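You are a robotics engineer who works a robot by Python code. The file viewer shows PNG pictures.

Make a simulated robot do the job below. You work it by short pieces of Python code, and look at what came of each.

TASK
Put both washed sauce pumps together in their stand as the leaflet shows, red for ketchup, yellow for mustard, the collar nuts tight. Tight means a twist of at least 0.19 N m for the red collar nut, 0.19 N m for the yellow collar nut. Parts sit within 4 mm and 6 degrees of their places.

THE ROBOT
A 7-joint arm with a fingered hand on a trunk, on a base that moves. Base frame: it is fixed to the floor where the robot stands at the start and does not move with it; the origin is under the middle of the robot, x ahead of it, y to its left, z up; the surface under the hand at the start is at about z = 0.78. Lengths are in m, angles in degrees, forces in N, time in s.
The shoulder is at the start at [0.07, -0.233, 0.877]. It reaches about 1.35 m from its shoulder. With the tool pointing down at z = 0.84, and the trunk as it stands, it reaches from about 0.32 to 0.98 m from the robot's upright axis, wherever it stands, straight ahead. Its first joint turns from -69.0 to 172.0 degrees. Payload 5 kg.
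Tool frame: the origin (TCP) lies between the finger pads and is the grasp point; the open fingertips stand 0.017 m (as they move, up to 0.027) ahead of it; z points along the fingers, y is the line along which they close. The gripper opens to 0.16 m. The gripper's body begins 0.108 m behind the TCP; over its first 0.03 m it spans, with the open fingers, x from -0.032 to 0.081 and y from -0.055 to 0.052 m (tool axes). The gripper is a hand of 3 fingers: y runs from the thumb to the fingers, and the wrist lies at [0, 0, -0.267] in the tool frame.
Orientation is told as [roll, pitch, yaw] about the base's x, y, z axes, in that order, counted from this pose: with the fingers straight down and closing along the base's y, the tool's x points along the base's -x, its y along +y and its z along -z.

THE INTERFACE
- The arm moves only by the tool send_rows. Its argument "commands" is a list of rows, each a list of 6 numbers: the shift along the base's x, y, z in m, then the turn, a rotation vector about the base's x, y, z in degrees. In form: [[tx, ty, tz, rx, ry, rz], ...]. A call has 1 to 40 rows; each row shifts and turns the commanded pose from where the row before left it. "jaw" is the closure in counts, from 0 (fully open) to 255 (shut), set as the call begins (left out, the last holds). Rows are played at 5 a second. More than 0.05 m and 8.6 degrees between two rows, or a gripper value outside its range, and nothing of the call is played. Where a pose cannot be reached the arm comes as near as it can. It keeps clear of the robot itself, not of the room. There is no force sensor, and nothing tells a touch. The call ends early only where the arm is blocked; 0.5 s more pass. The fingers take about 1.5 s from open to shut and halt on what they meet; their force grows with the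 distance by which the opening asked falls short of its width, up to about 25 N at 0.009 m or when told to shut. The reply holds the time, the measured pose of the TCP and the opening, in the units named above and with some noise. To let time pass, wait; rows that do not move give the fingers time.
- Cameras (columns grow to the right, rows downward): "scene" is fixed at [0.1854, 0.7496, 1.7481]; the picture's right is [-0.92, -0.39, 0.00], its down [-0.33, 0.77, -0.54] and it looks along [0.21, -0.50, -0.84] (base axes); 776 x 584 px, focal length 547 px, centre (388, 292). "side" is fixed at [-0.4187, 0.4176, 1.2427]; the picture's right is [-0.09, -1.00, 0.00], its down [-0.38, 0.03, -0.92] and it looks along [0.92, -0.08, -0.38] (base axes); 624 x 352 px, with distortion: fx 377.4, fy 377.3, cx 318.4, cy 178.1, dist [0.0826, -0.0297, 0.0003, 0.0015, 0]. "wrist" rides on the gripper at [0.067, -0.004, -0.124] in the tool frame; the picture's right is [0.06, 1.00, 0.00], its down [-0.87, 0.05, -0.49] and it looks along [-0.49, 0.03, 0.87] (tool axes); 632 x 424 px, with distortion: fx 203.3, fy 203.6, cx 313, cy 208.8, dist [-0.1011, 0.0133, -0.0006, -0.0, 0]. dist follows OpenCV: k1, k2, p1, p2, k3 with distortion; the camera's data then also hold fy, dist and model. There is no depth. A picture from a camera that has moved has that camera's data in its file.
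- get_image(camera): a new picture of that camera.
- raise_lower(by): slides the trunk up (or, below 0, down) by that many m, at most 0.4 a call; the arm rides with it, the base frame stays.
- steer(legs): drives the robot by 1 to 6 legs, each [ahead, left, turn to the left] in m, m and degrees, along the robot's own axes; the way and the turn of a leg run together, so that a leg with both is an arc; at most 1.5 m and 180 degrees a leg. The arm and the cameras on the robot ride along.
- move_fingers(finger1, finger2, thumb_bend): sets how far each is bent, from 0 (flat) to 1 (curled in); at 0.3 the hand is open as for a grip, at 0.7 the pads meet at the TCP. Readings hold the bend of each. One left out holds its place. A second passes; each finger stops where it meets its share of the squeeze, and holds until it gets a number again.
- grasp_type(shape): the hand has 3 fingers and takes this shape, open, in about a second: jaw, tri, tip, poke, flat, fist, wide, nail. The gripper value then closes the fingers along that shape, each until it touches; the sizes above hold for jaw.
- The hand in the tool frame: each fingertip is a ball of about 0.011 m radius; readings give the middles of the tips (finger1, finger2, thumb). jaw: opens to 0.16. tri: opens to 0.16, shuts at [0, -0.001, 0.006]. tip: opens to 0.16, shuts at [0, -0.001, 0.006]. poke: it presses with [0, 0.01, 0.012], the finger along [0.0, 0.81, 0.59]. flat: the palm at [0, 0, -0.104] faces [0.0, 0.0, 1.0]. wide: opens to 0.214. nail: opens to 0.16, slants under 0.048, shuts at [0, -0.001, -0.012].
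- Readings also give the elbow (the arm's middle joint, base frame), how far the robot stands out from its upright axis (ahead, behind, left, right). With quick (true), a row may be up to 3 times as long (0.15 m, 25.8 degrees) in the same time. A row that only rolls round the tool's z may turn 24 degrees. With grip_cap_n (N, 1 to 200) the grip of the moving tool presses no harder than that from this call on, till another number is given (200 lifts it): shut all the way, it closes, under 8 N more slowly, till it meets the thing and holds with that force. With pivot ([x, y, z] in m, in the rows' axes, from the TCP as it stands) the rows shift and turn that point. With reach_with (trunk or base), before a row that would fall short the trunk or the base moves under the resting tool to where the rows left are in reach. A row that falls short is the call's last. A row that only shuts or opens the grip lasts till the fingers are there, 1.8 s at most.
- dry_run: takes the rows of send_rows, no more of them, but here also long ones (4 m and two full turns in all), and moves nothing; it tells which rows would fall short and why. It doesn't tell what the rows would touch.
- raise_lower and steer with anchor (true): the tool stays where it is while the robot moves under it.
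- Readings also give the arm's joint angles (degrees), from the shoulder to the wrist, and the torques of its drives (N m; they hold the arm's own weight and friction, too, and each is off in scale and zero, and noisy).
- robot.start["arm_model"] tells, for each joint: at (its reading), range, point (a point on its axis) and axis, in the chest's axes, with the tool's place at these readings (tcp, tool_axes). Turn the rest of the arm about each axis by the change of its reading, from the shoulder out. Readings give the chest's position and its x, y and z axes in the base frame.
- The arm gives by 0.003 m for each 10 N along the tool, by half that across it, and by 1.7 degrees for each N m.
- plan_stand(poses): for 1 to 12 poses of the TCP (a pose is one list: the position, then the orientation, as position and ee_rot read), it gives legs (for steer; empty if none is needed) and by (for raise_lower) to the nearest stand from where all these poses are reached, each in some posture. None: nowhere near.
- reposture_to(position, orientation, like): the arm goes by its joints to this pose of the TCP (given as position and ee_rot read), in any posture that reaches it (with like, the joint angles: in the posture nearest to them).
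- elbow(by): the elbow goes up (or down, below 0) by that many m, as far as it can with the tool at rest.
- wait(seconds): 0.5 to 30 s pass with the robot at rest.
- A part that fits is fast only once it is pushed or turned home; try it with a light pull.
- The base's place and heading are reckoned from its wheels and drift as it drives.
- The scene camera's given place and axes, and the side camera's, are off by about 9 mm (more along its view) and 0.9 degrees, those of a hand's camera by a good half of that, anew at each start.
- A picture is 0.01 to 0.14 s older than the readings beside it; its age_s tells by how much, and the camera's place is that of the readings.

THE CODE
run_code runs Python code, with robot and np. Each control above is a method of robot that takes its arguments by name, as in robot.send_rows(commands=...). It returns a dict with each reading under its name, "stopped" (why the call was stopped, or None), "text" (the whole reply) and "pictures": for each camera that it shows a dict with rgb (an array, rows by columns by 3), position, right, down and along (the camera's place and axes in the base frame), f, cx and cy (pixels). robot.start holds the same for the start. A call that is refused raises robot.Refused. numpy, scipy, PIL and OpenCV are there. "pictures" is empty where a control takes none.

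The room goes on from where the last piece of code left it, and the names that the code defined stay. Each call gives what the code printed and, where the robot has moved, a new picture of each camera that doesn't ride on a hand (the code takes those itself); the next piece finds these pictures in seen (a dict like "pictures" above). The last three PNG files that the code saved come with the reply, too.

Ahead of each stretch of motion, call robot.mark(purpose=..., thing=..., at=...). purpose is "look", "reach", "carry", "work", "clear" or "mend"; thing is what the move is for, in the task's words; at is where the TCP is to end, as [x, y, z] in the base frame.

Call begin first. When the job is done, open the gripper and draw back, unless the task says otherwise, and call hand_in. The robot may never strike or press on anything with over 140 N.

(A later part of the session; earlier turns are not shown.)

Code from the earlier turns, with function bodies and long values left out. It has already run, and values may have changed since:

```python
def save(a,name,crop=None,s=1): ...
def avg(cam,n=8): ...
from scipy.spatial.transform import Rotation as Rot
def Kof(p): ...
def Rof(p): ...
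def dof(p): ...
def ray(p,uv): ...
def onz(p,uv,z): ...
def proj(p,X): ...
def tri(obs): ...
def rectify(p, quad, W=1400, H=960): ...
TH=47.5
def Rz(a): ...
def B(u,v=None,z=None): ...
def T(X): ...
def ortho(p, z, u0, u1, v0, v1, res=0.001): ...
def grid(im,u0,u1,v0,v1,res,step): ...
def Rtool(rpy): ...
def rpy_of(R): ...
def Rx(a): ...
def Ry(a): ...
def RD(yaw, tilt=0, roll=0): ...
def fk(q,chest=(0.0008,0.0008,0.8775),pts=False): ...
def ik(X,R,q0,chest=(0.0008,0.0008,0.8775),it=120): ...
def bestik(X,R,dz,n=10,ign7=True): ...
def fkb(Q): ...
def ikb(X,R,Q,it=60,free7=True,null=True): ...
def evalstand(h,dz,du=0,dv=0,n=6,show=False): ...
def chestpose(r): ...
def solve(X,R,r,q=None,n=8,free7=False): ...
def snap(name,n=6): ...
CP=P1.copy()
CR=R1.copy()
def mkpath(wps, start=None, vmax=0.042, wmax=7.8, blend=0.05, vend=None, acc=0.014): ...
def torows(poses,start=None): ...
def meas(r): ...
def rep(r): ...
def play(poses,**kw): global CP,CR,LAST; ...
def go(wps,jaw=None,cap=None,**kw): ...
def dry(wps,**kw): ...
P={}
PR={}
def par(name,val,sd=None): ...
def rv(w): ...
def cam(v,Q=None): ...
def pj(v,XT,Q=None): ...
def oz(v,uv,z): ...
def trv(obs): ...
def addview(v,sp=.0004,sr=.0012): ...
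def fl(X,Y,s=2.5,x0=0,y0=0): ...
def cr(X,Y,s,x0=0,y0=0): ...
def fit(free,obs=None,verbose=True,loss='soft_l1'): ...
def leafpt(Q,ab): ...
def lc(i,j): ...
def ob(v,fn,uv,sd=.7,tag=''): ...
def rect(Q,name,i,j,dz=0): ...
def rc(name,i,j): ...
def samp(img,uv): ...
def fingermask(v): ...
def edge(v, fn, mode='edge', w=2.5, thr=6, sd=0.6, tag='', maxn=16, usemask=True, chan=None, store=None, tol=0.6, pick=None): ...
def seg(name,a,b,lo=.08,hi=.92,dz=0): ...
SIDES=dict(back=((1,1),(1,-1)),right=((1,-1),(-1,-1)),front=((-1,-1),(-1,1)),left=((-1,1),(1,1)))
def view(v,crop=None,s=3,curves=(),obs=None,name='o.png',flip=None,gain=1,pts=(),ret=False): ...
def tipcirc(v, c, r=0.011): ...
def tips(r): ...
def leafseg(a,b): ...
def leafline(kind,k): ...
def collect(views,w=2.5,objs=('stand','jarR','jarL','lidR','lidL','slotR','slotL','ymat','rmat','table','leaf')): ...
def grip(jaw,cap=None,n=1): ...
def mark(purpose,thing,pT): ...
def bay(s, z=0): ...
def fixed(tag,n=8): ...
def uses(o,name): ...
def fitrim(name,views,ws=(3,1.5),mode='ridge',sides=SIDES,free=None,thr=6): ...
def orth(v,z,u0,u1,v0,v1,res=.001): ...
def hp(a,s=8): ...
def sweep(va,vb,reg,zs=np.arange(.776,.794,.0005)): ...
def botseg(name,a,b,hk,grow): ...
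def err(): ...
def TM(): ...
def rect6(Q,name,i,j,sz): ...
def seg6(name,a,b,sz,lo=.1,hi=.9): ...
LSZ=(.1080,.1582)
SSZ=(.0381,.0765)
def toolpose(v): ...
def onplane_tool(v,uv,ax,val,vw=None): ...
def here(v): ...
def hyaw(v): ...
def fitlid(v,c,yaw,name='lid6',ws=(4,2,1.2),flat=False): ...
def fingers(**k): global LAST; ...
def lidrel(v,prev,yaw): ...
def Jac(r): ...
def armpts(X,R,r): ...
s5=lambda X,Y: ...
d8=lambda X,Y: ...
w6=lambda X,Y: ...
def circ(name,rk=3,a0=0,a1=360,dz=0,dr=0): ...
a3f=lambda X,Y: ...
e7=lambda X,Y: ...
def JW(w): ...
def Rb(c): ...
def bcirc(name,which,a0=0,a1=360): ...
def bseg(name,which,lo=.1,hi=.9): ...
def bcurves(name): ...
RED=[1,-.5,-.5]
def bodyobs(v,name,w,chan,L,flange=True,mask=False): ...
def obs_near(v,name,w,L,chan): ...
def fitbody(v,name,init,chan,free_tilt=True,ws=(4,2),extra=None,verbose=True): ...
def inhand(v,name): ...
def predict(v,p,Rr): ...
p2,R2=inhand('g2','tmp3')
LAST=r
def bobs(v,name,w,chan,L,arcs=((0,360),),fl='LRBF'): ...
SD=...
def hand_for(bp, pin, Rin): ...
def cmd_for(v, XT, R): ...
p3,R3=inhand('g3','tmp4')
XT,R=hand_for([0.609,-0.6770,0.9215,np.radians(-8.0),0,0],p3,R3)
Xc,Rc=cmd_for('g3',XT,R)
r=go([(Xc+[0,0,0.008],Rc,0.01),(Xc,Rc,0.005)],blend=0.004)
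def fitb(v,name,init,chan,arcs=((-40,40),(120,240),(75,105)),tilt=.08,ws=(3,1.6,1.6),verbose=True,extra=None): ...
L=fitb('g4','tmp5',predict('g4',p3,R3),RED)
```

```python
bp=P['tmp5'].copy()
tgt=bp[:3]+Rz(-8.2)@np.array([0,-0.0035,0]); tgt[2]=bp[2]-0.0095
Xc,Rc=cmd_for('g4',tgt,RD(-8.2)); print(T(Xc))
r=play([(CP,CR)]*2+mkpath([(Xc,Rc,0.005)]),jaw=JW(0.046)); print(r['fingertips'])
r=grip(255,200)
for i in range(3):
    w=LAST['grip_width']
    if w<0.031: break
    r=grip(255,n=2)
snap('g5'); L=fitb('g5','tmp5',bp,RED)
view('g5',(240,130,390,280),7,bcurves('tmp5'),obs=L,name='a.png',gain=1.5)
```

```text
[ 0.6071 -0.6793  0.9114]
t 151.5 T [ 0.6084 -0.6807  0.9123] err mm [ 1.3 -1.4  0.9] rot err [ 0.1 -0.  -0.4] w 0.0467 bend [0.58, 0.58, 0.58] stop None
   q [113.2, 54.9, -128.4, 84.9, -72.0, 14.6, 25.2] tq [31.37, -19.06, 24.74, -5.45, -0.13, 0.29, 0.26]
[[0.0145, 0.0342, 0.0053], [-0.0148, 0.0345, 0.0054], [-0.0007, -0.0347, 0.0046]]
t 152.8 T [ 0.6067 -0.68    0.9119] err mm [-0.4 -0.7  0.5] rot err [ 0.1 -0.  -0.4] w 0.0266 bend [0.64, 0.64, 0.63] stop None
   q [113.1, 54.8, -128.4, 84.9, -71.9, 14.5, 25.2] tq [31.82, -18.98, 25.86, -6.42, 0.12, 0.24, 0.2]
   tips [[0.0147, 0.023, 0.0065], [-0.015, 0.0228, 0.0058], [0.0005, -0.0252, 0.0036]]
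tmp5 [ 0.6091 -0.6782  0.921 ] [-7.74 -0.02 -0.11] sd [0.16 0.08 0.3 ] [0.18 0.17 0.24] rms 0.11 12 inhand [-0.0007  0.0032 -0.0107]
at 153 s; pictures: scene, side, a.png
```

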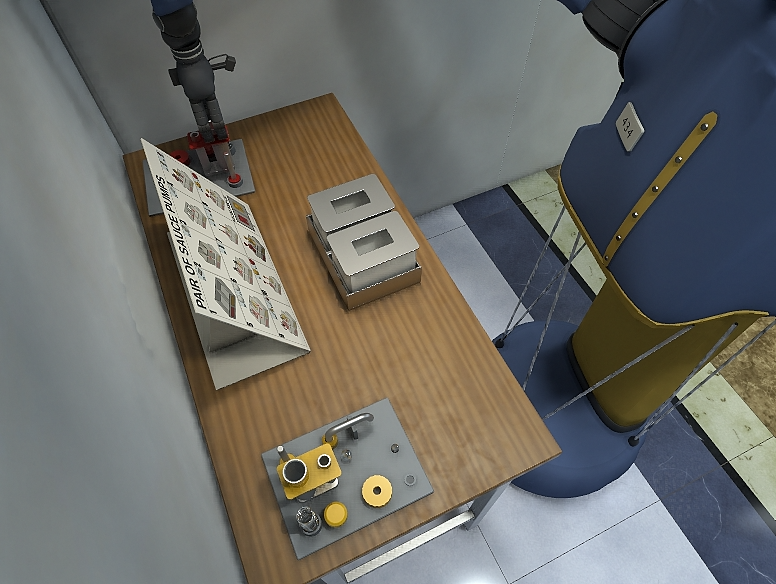

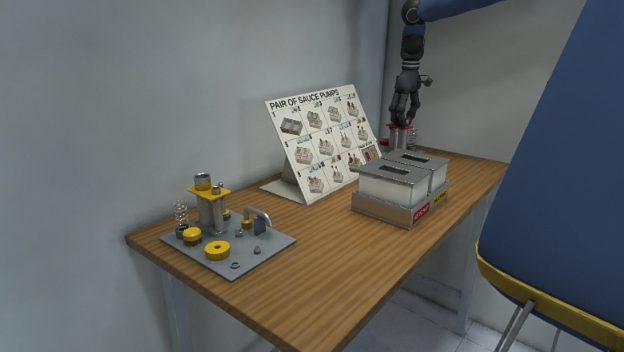

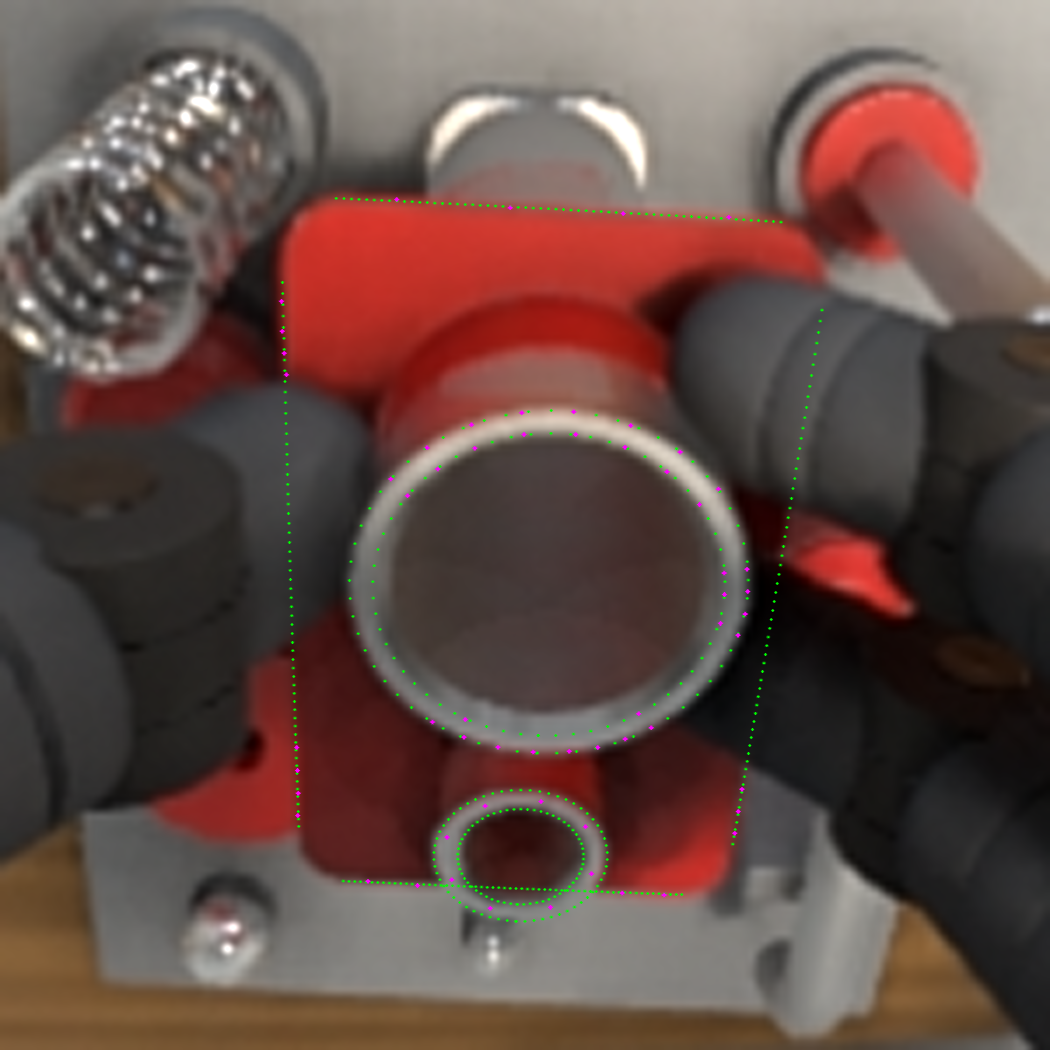

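```python
pin,Rin=inhand('g5','tmp5')
# the yaw of the body in the hand only; it stands upright
bK=[0.4189+0.0192,-0.2332,1.047,np.radians(179.7),0,0]
XT,R=hand_for(bK,pin,Rin); print(XT,rpy_of(R))
c0=T(CP); mark('carry','red pump body',[XT[0],XT[1],0.925])
wps=[(B([c0[0],c0[1],1.02]),RD(-8.2),0.03),(B([0.52,-0.56,1.06]),RD(50)),(B([0.45,-0.38,1.06]),RD(130)),(B([XT[0],XT[1],1.055]),R),(B(XT),R,0.012)]
r=go(wps,blend=[0.03,0.08,0.08,0.012],acc=0.01)
snap('g6'); L=fitb('g6','bR',predict('g6',pin,Rin),RED)
p6,R6=inhand('g6','bR'); print(np.degrees(Rot.from_matrix(R6@Rin.T).as_rotvec()))
cv=fitlid('g6',P['lidK'][:3],89.7,'lidK6',flat=True)
view('g6',(200,60,430,290),5,bcurves('bR')+cv,name='a.png',gain=1.3)
```

```text
[ 0.4389 -0.2301  1.0363] [   0.3454    0.0502 -133.3815]
t 159.7 T [ 0.4395 -0.2307  1.039 ] err mm [ 0.7 -0.6  2.7] rot err [-0.1 -0.  -0.1] w 0.0259 bend [0.65, 0.64, 0.63] stop None
   q [128.5, 37.4, -119.9, 134.1, -66.5, 17.7, -97.7] tq [26.48, -12.44, 22.13, -7.95, 0.06, 0.22, 0.3]
bR [ 0.4377 -0.2338  1.0493] [180.78   4.62  -1.14] sd [0.25 0.1  0.42] [0.31 0.21 0.41] rms 0.46 11 inhand [-0.0019  0.0035 -0.0111]
[ 1.2236  4.6113 -1.183 ]
rms px {'g6': 0.39}
lidK6 [ 0.4205 -0.2334  0.9049] [90.6114 -0.      0.0001] [0.0002 0.0002 0.0007] 6
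at 160 s; pictures: scene, side, a.png
```

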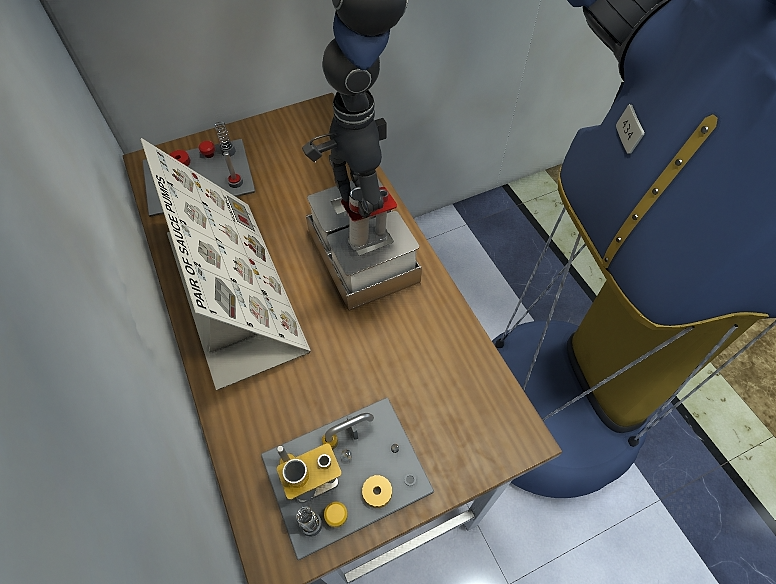

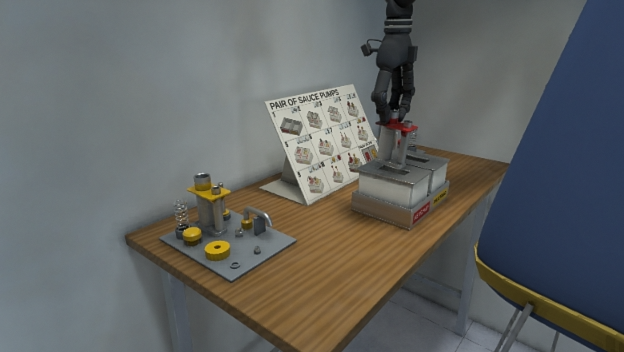

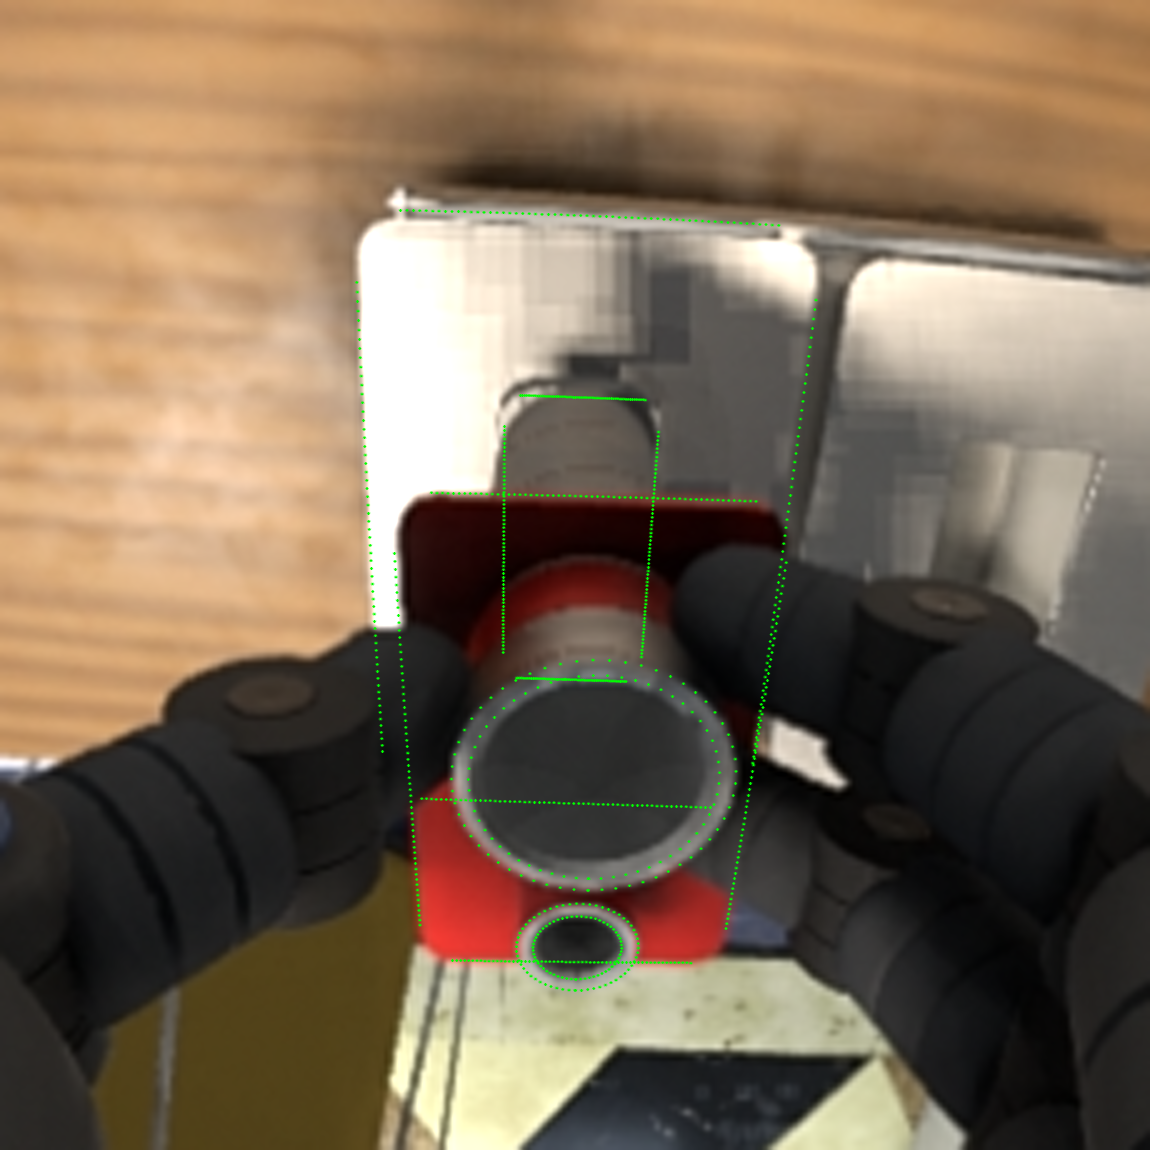

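```python
fixed('g6')
print(LSZ,SSZ,SIDES)
par('lidK6',list(P['lidK'][:3])+[np.radians(89.7),0,0],[.02,.02,.01,.2,1e-4,1e-4])
cvK=[seg6('lidK6',*k,sz) for sz in (LSZ,SSZ) for k in SIDES.values()]
view('g6',(255,85,385,215),8,cvK,name='a.png',gain=1.0)
view('Sg6',(320,180,430,300),9,bcurves('bR')+cvK,name='b.png',gain=1.3)
view('Dg6',(350,105,450,205),10,bcurves('bR')+cvK,name='c.png',gain=1.5)
```

```text
(0.108, 0.1582) (0.0381, 0.0765) {'back': ((1, 1), (1, -1)), 'right': ((1, -1), (-1, -1)), 'front': ((-1, -1), (-1, 1)), 'left': ((-1, 1), (1, 1))}
at 160 s; pictures: a.png, b.png, c.png
```

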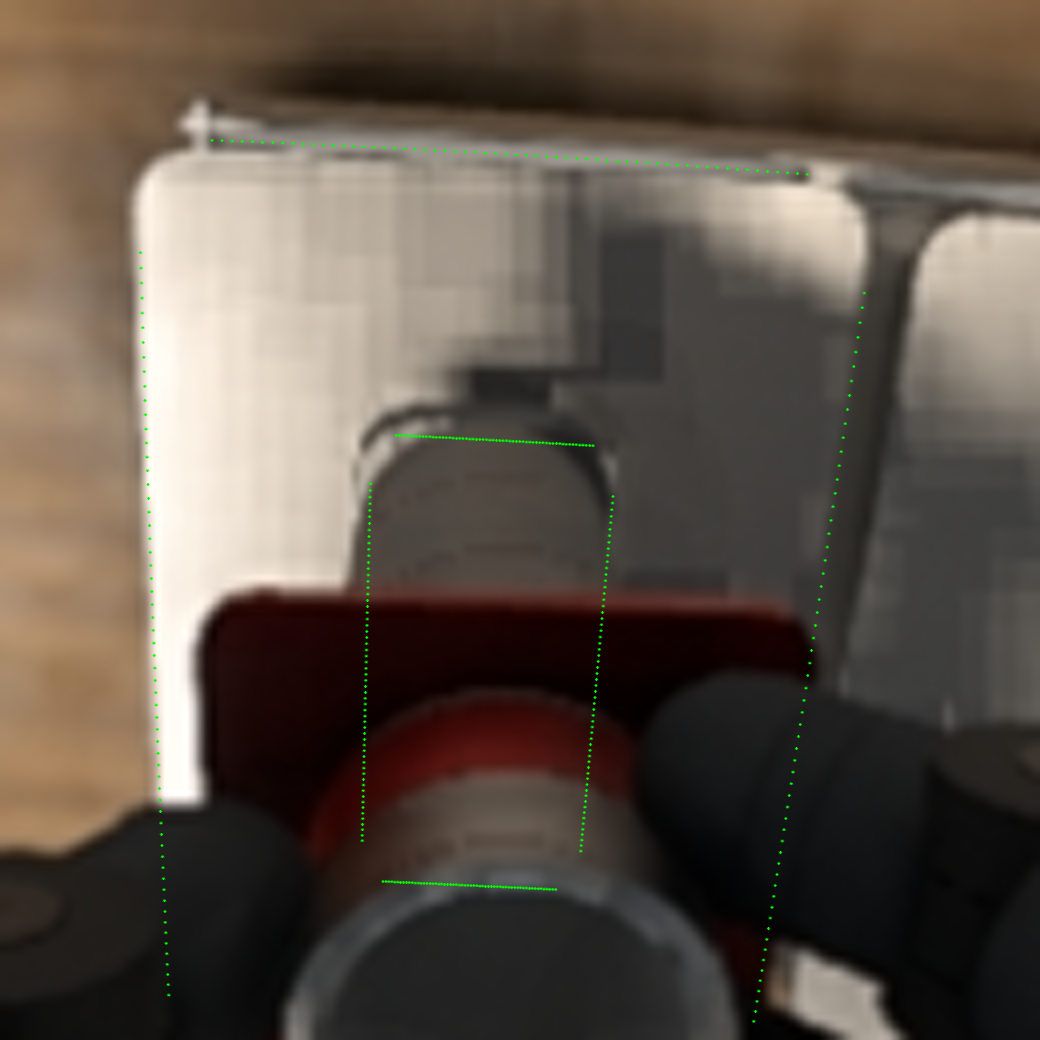

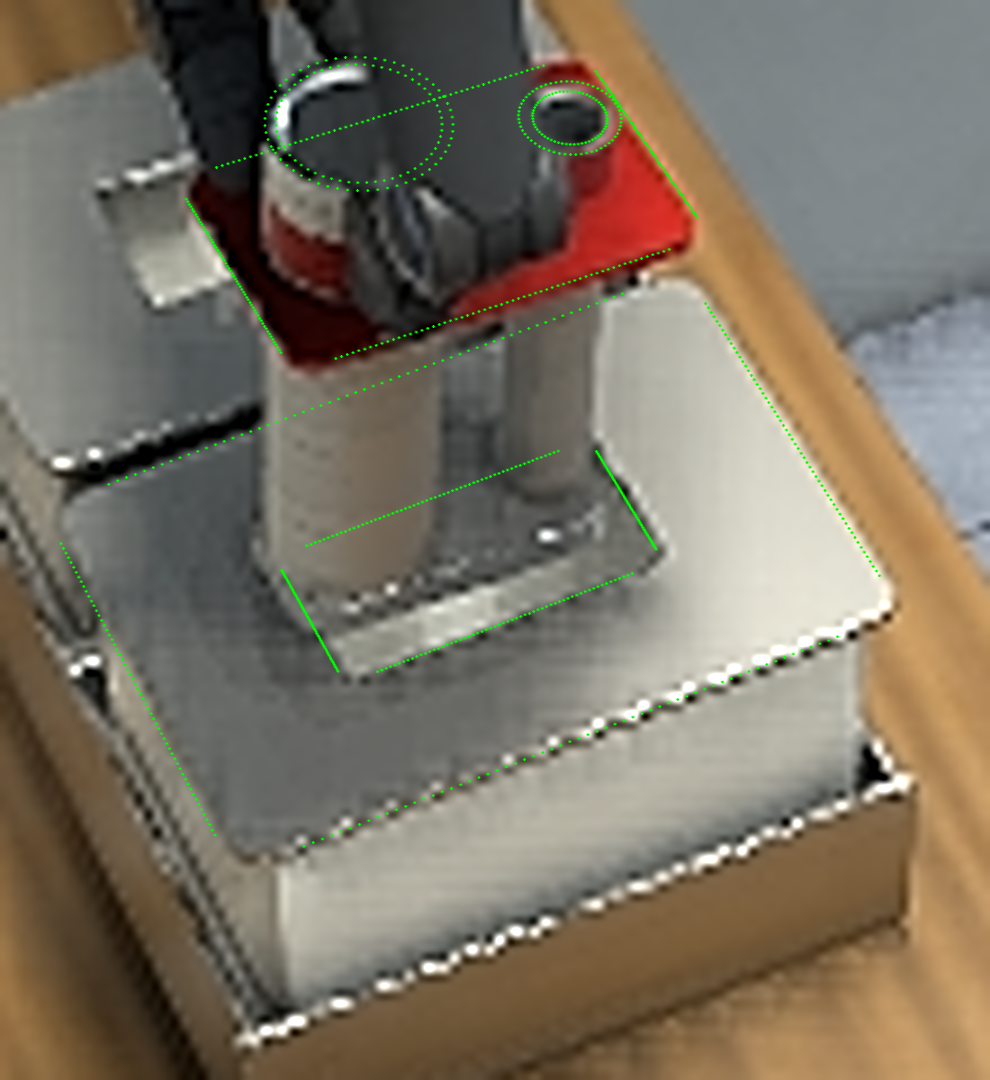

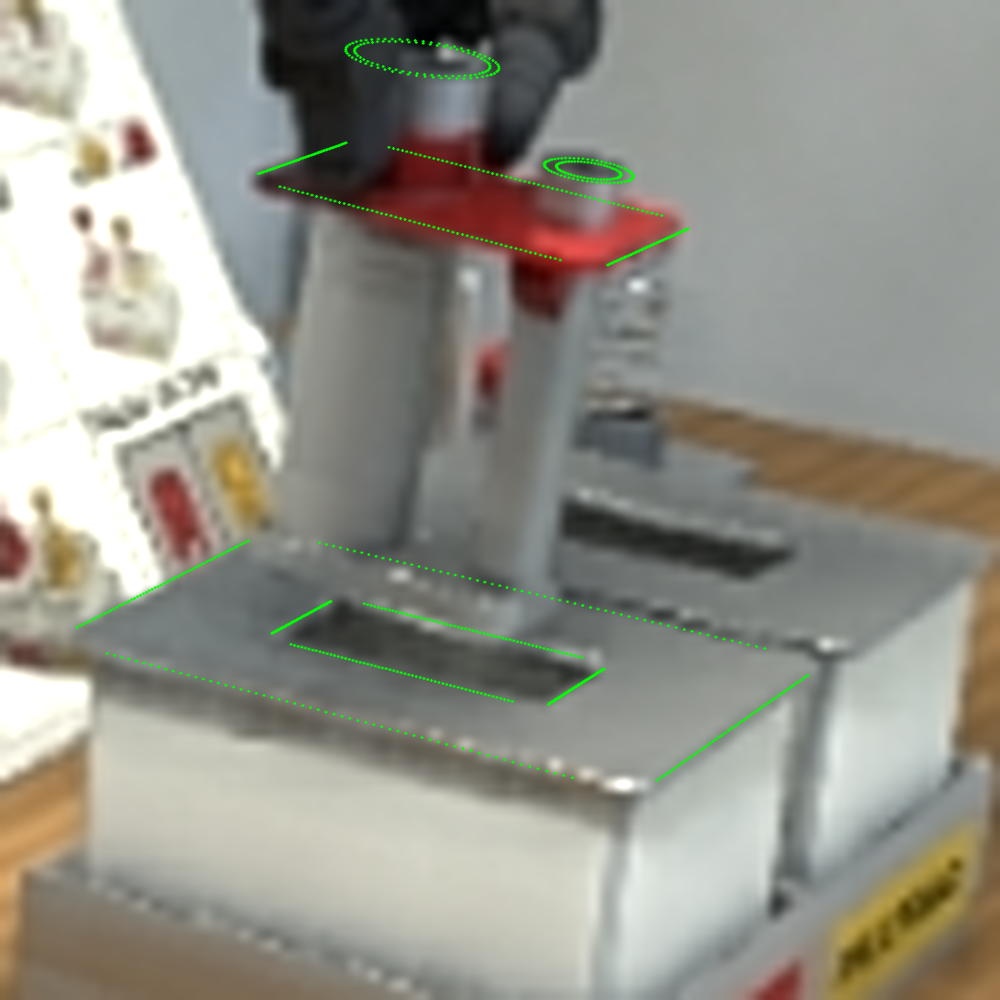

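```python
def loc(name,X): return Rb(P[name]).T@(X-P[name][:3])
for z in (0.789,0.797):
    print(z,[loc('tmp5',oz('g5',cr(X,Y,7,240,130),z)).round(4) for X,Y in ((535,93),(426,165),(647,175))])
view('g5',(290,130,345,175),18,name='a.png',gain=1.3)
view('g6',(290,122,345,167),18,name='b.png',gain=1.3)
view('D',(180,160,250,245),12,name='c.png',gain=1.5)
```

```text
0.789 [array([-0.0177, -0.0007, -0.132 ]), array([-0.0046, -0.0187, -0.132 ]), array([-0.0049,  0.0193, -0.1319])]
0.797 [array([-0.0193, -0.0009, -0.124 ]), array([-0.0066, -0.0183, -0.124 ]), array([-0.007 ,  0.0185, -0.1239])]
at 160 s; pictures: a.png, b.png, c.png
```

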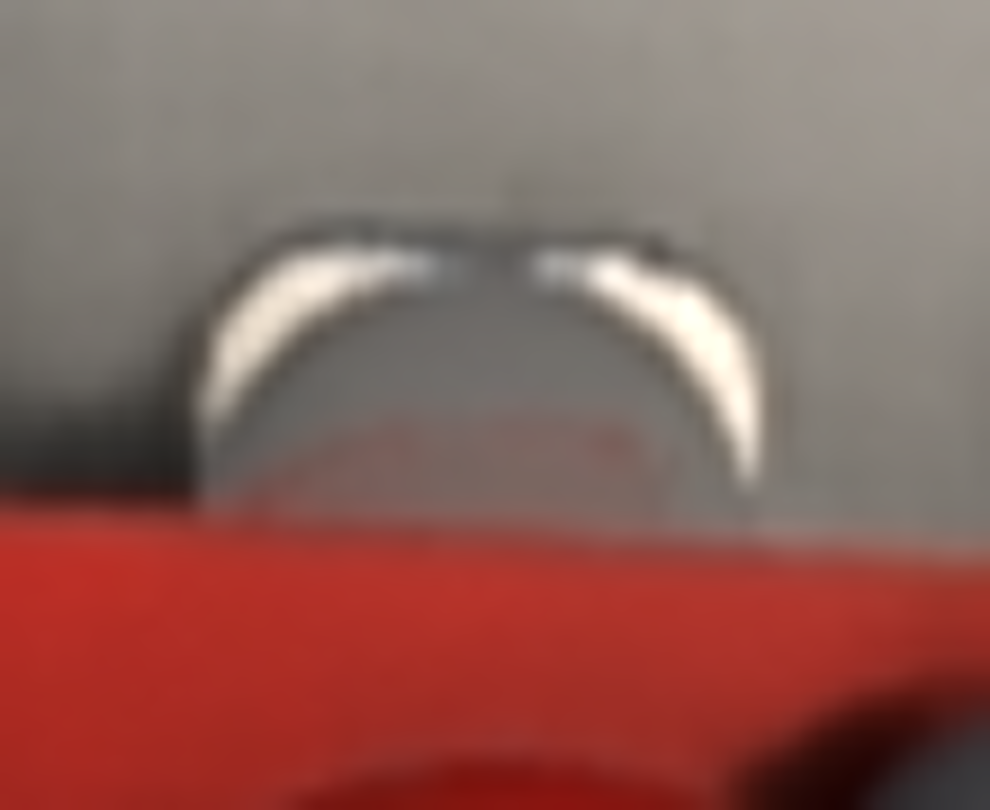

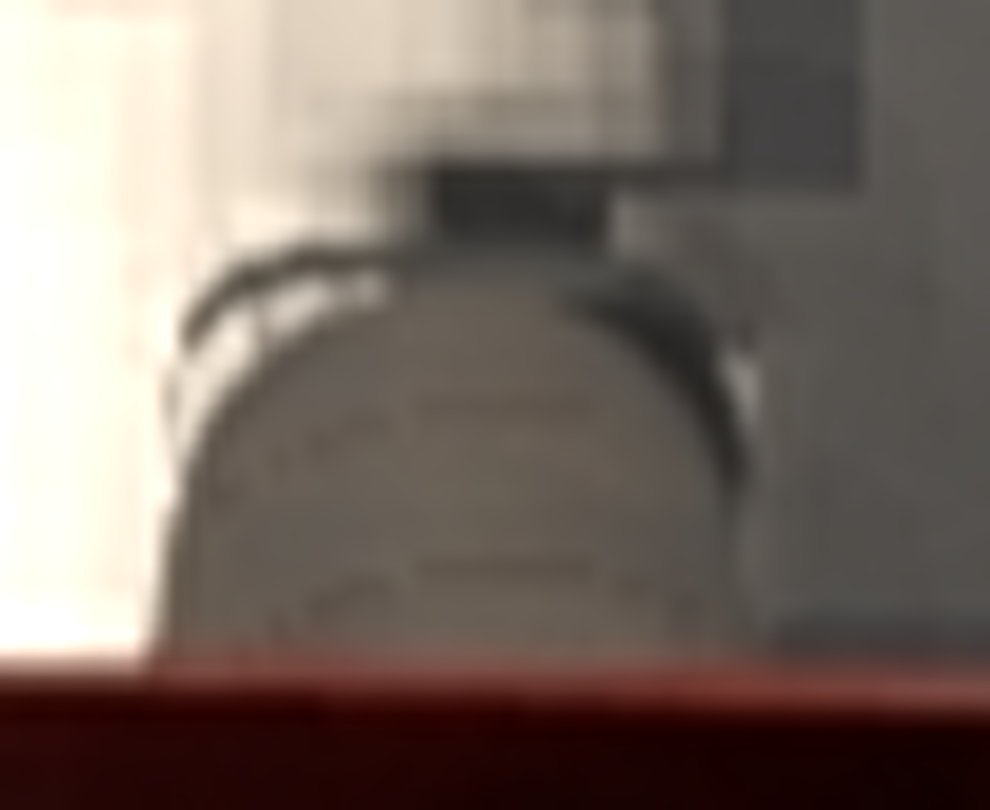

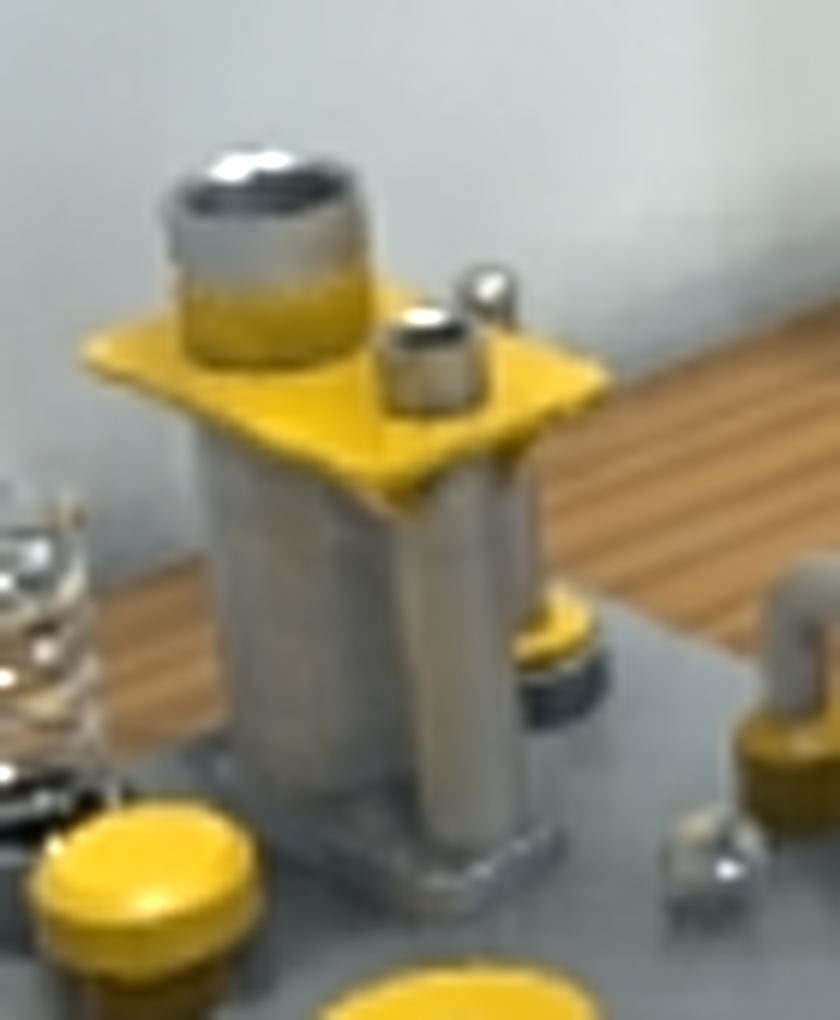

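```python
par('foot',[0.0182,-0.124,0.0],[.001,.004,.001])
def farc(name,a0,a1):
    def f(Q,t):
        c=Q[name]; d=Q['foot']; a=np.radians(a0+(a1-a0)*t)
        return c[:3]+np.c_[d[0]*np.cos(a),d[2]+d[0]*np.sin(a),d[1]+0*a]@Rb(c).T
    return f
def footobs(v,name,w,L):
    for a0,a1 in ((112,160),(200,248)): edge(v,farc(name,a0,a1),'edge',w=w,store=L,usemask=False,sd=.25,thr=5,maxn=4)
def foutline(name,z=-0.132,r=0.009):
    x0,x1,h=-0.0182,0.0566,0.0182; pts=[]
    for cx,cy,a in ((x1-r,h-r,0),(x0+r,h-r,90),(x0+r,-h+r,180),(x1-r,-h+r,270)):
        aa=np.radians(a+np.linspace(0,90,10)); pts+=list(np.c_[cx+r*np.cos(aa),cy+r*np.sin(aa),z+0*aa])
    pts=np.array(pts+[pts[0]]); pts=np.concatenate([np.linspace(a,b,max(1,int(np.linalg.norm(b-a)/.0015)),endpoint=False) for a,b in zip(pts[:-1],pts[1:])])
    return P[name][:3]+pts@Rb(P[name]).T
par('tmp5',P['tmp5'],[.01,.01,.01,.1,1e-3,1e-3])
for w in (2,1.2):
    L=[]
    for v,n in (('g0','tmp'),('g5','tmp5')): bobs(v,n,1.5,RED,L,arcs=((-40,40),(120,240),(75,105))); footobs(v,n,w,L)
    SD,pr=fit(['foot','tmp','tmp5'],L,loss='cauchy')
print(P['foot'],SD['foot'])
L=fitb('g6','bR',P['bR'],RED,ws=(1.6,1.6,1.3),extra=footobs,arcs=((-60,60),(75,105),(250,290)))
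def fitlid2(v,name,init,sides=('back','left','right'),ws=(2,1.2),zsd=.002,rng_={'left':(.55,.9),'right':(.1,.4),'back':(.1,.9),'front':(.1,.9)}):
    par(name,list(init[:4])+[0,0],[.003,.003,zsd,.01,1e-4,1e-4])
    for w in ws:
        L=[]
        for k in sides: edge(v,seg6(name,*SIDES[k],LSZ,*rng_[k]),w=w,thr=5,maxn=6,store=L,sd=.4,usemask=False)
        SD,pr=fit([name],L,loss='cauchy',verbose=False)
    print(name,P[name][:3],np.degrees(P[name][3]).round(2),SD[name][:3],len(L),round(float(np.sqrt(np.mean(np.concatenate(pr)**2))),2)); return L
L2=fitlid2('g6','lidK6',[0.4175,-0.2325,0.902,np.radians(89.7)])
view('g6',(255,85,385,215),8,cvK+[foutline('bR')],obs=L+L2,name='a.png',gain=1.0)
view('Sg6',(320,180,430,300),9,[foutline('bR'),foutline('bR',-0.124)],name='b.png',gain=1.3)
view('g5',(290,130,345,175),18,[foutline('tmp5'),foutline('tmp5',-0.124)],name='c.png',gain=1.3)
```

```text
rms px {'g0': 0.11, 'g5': 0.12}
rms px {'g0': 0.1, 'g5': 0.11}
[ 0.0179 -0.1233 -0.0001] [0.0002 0.0018 0.0002]
bR [ 0.4378 -0.2339  1.0492] [180.66   4.26  -1.04] sd [0.25 0.07 0.27] [0.17 0.11 0.08] rms 0.21 13 inhand [-0.0017  0.0036 -0.011 ]
lidK6 [ 0.4174 -0.2329  0.902 ] 89.82 [0.0003 0.0003 0.0009] 3 0.23
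at 160 s; pictures: a.png, b.png, c.png
```

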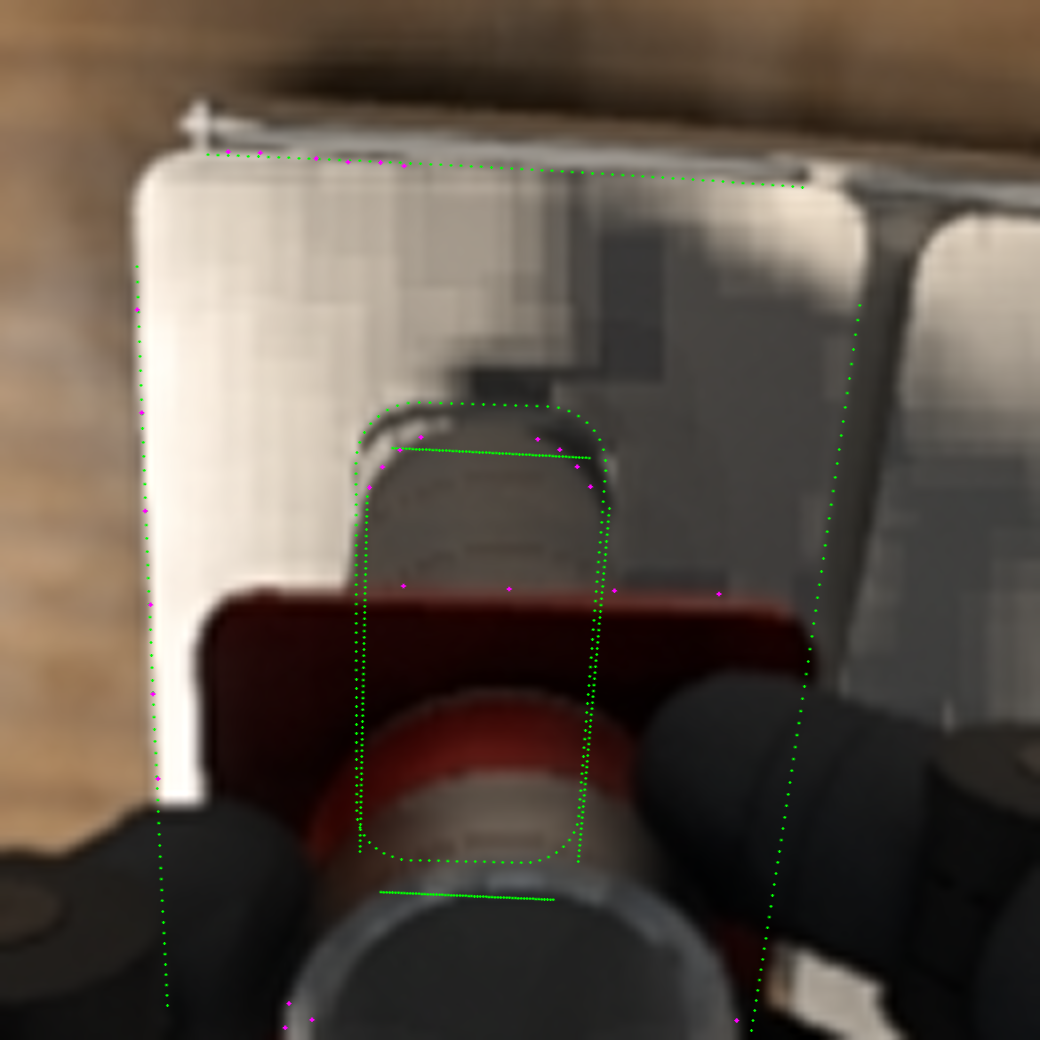

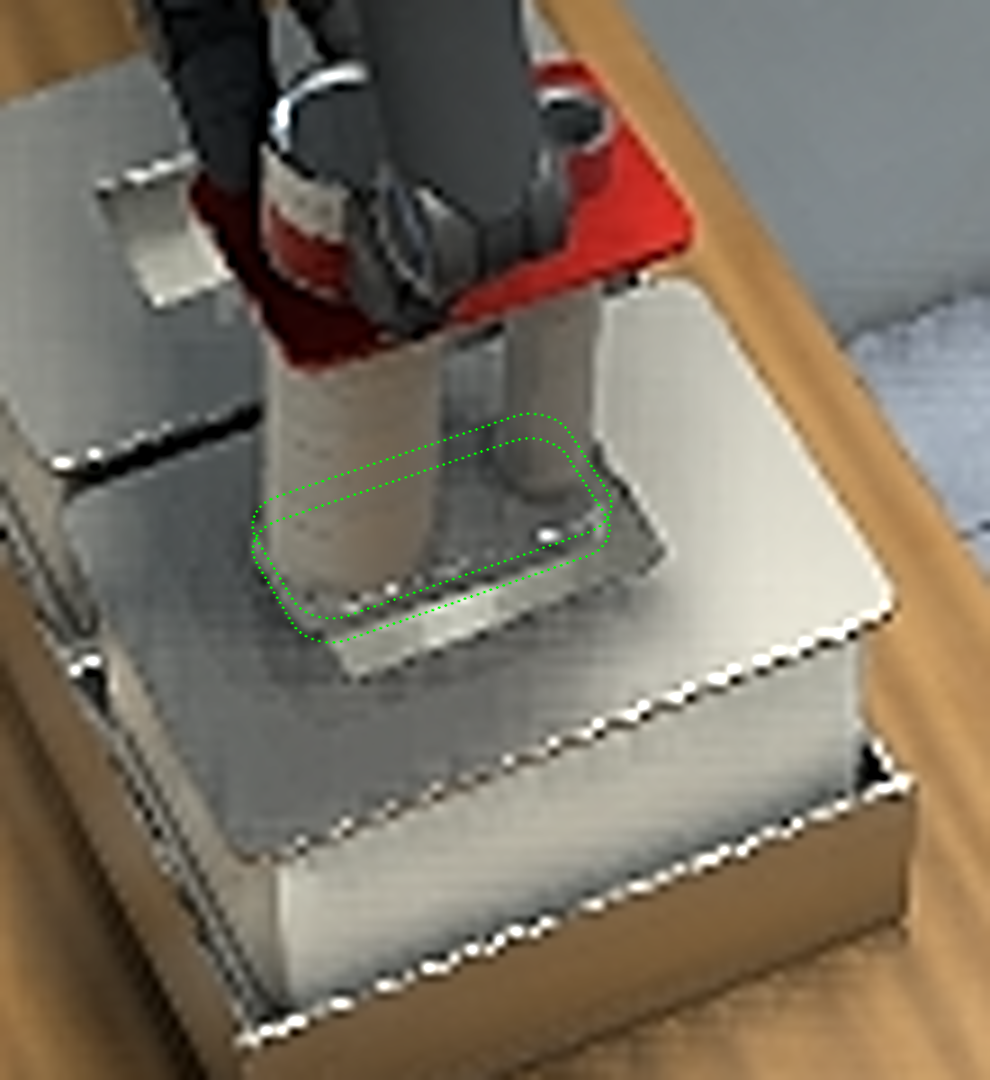

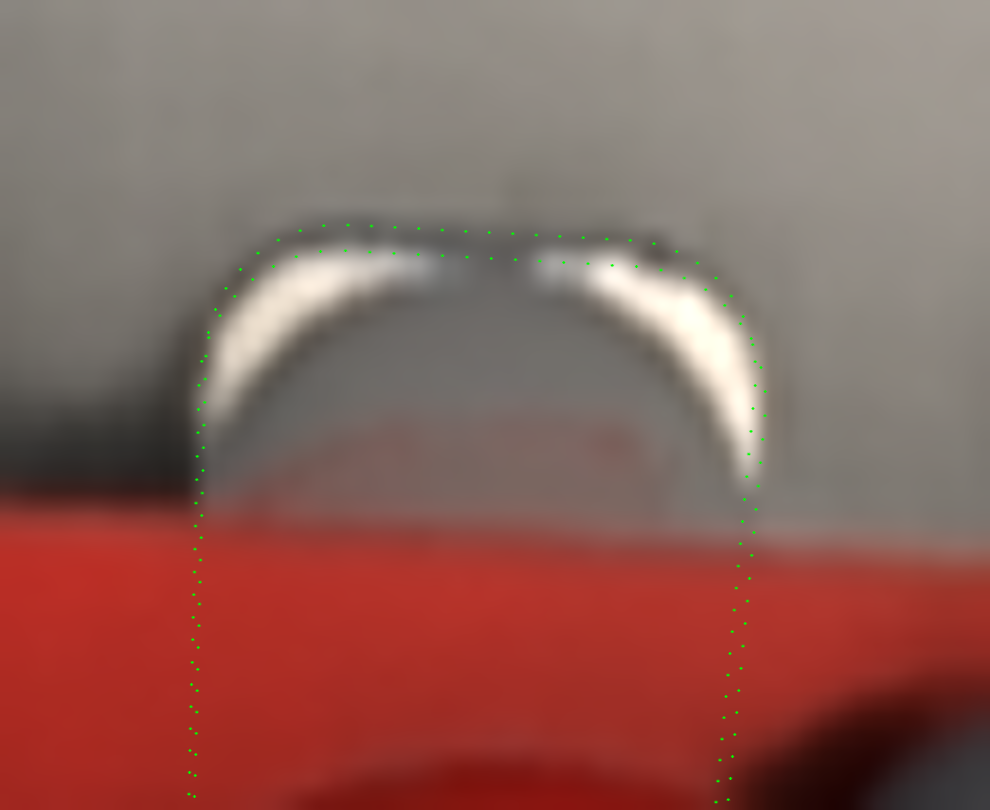

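```python
FC=np.array([0.0192,0,-0.132])
def pose_from_foot(fc,yaw,pitch=0,roll=0):
    bp=np.r_[0,0,0,np.radians([yaw,pitch,roll])]; bp[:3]=np.array(fc)-Rb(bp)@FC; return bp
def footrel(name,lid):
    f=P[name][:3]+Rb(P[name])@FC; ly=np.degrees(P[lid][3])-90
    d=Rz(-ly)@(f-P[lid][:3]); print('foot-slot mm',(d*1e3).round(2),'yaw',round((np.degrees(P[name][3])-ly)%360-180,2),'tilt',np.degrees(P[name][4:]).round(2)); return d
footrel('bR','lidK6')
p6,R6=inhand('g6','bR')
bp=pose_from_foot(P['lidK6'][:3]+[0,0,0.0045],179.8,0.5,0)
Xc,Rc=cmd_for('g6',*hand_for(bp,p6,R6)); print(T(Xc)-T(CP))
r=go([(Xc,Rc,0.004)],wmax=2)
snap('g7'); L=fitb('g7','bR',predict('g7',p6,R6),RED,ws=(3,1.6,1.3),extra=footobs,arcs=((-60,60),(75,105),(250,290)))
L2=fitlid2('g7','lidK6',P['lidK6'].copy(),ws=(2.5,1.2)); footrel('bR','lidK6')
fixed('g7')
view('g7',(255,75,385,215),8,cvK+[foutline('bR')],obs=L+L2,name='a.png',gain=1.0)
view('Sg7',(340,215,410,275),14,[foutline('bR')],name='b.png',gain=1.3)
```

```text
foot-slot mm [11.04  1.29 14.19] yaw 0.84 tilt [ 4.26 -1.04]
[-0.003   0.0008 -0.0107]
t 160.8 T [ 0.4376 -0.2286  1.0278] err mm [1.8 0.7 2.2] rot err [0.2 0.1 0. ] w 0.0259 bend [0.65, 0.64, 0.63] stop None
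   q [127.1, 35.9, -120.4, 132.3, -67.2, 20.4, -97.8] tq [28.41, -9.51, 22.14, -7.23, -0.19, 0.37, 0.29]
bR [ 0.4351 -0.2323  1.0385] [179.97   0.91  -0.23] sd [0.27 0.07 0.26] [0.19 0.12 0.09] rms 0.23 13 inhand [-0.002   0.0036 -0.0109]
lidK6 [ 0.4185 -0.233   0.902 ] 89.76 [0.0003 0.0004 0.002 ] 2 0.09
foot-slot mm [-0.5   1.25  4.25] yaw 0.21 tilt [ 0.91 -0.23]
at 161 s; pictures: scene, side, a.png, b.png
```

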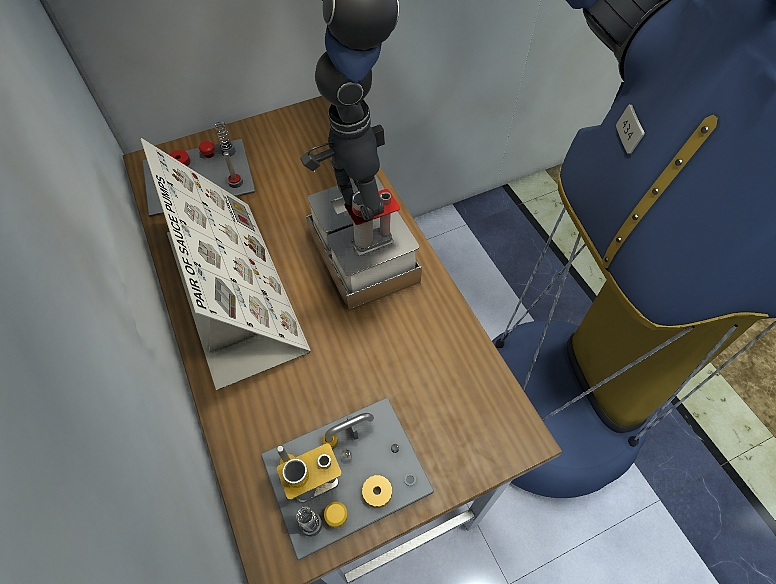

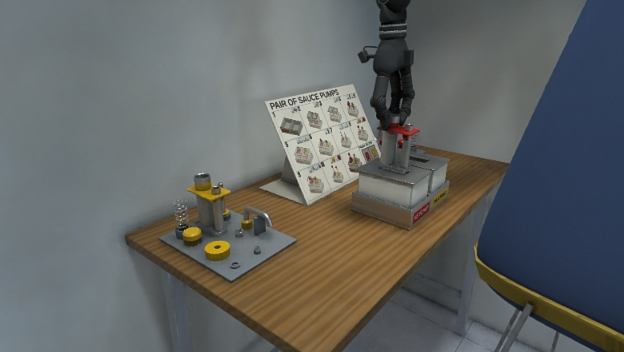

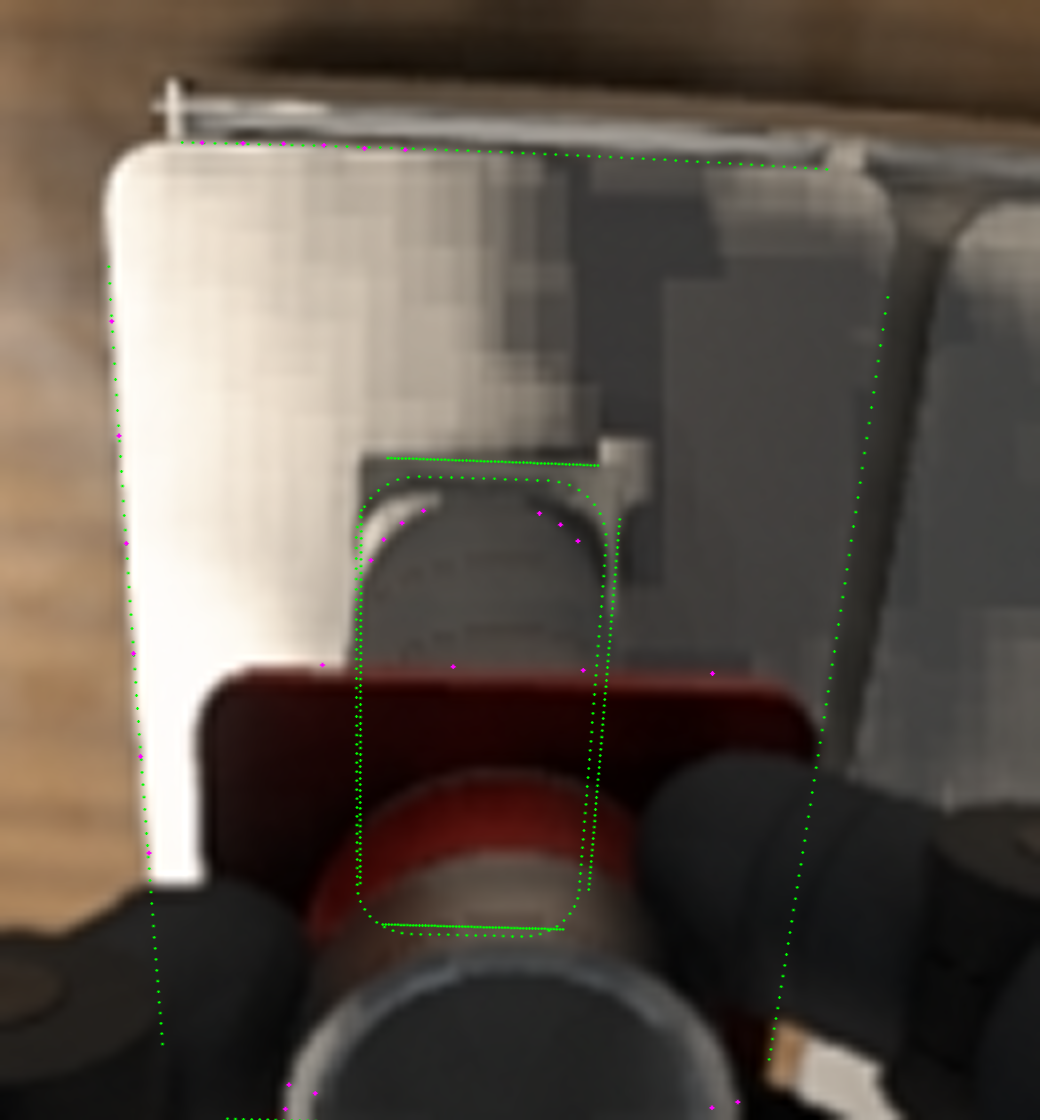

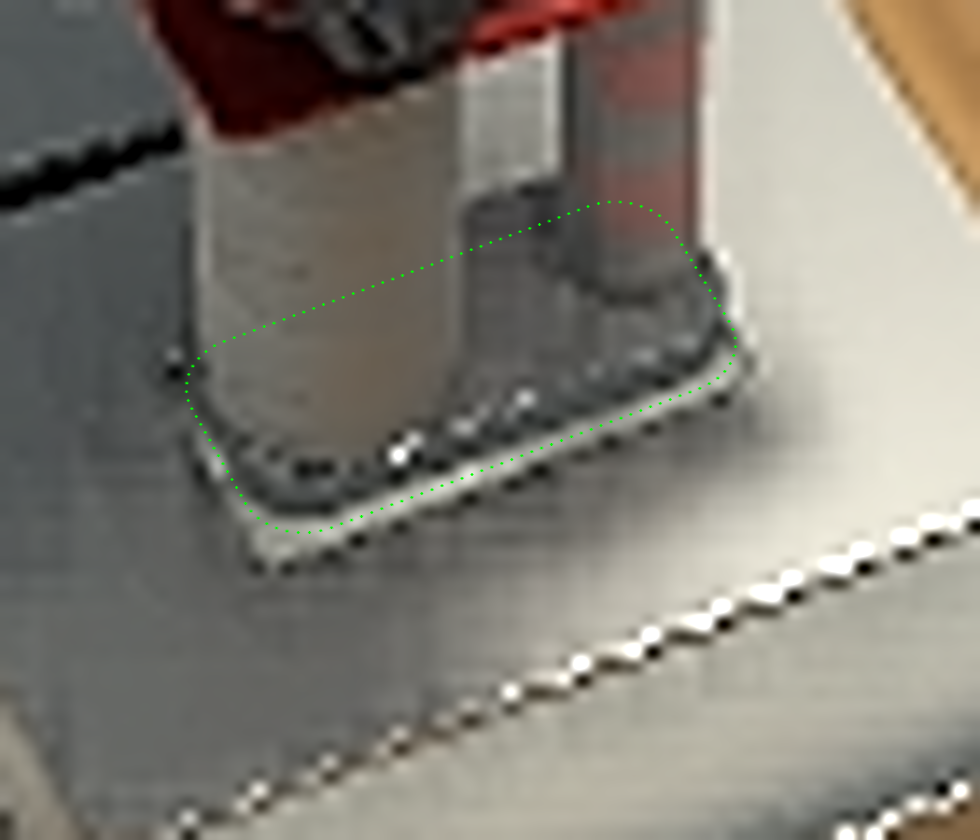

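```python
c=T(CP)+[0.0007,-0.0012,0]
r=go([(B(c-[0,0,0.001]),None,0.002),(B(c-[0,0,0.012]),None,0.003)],blend=0.001)
p7,R7=inhand('g7','bR')
snap('g8'); L=fitb('g8','bR',predict('g8',p7,R7),RED,ws=(3,1.6,1.3),extra=footobs,arcs=((-60,60),(75,105),(250,290)))
L2=fitlid2('g8','lidK6',P['lidK6'].copy(),ws=(2.5,1.2)); footrel('bR','lidK6')
fixed('g8')
view('g8',(255,70,385,215),8,cvK+[foutline('bR')],obs=L+L2,name='a.png',gain=1.0)
view('Sg8',(340,215,410,275),14,name='b.png',gain=1.3)
```

```text
t 162.2 T [ 0.438  -0.2312  1.0154] err mm [ 1.5 -0.7  1.8] rot err [0.2 0.1 0. ] w 0.0258 bend [0.65, 0.64, 0.63] stop None
   q [125.9, 35.9, -120.9, 132.3, -67.0, 18.9, -98.0] tq [28.53, -10.39, 22.35, -6.98, -0.15, 0.4, 0.24]
bR [ 0.4364 -0.2347  1.0248] [-179.97    0.91   -0.18] sd [0.27 0.07 0.26] [0.19 0.12 0.1 ] rms 0.23 13 inhand [-0.0019  0.0036 -0.0109]
lidK6 [ 0.4189 -0.2338  0.9016] 89.71 [0.0002 0.0003 0.001 ] 3 0.19
foot-slot mm [ 0.4  -0.5  -9.08] yaw 0.32 tilt [ 0.91 -0.18]
at 162 s; pictures: scene, side, a.png, b.png
```

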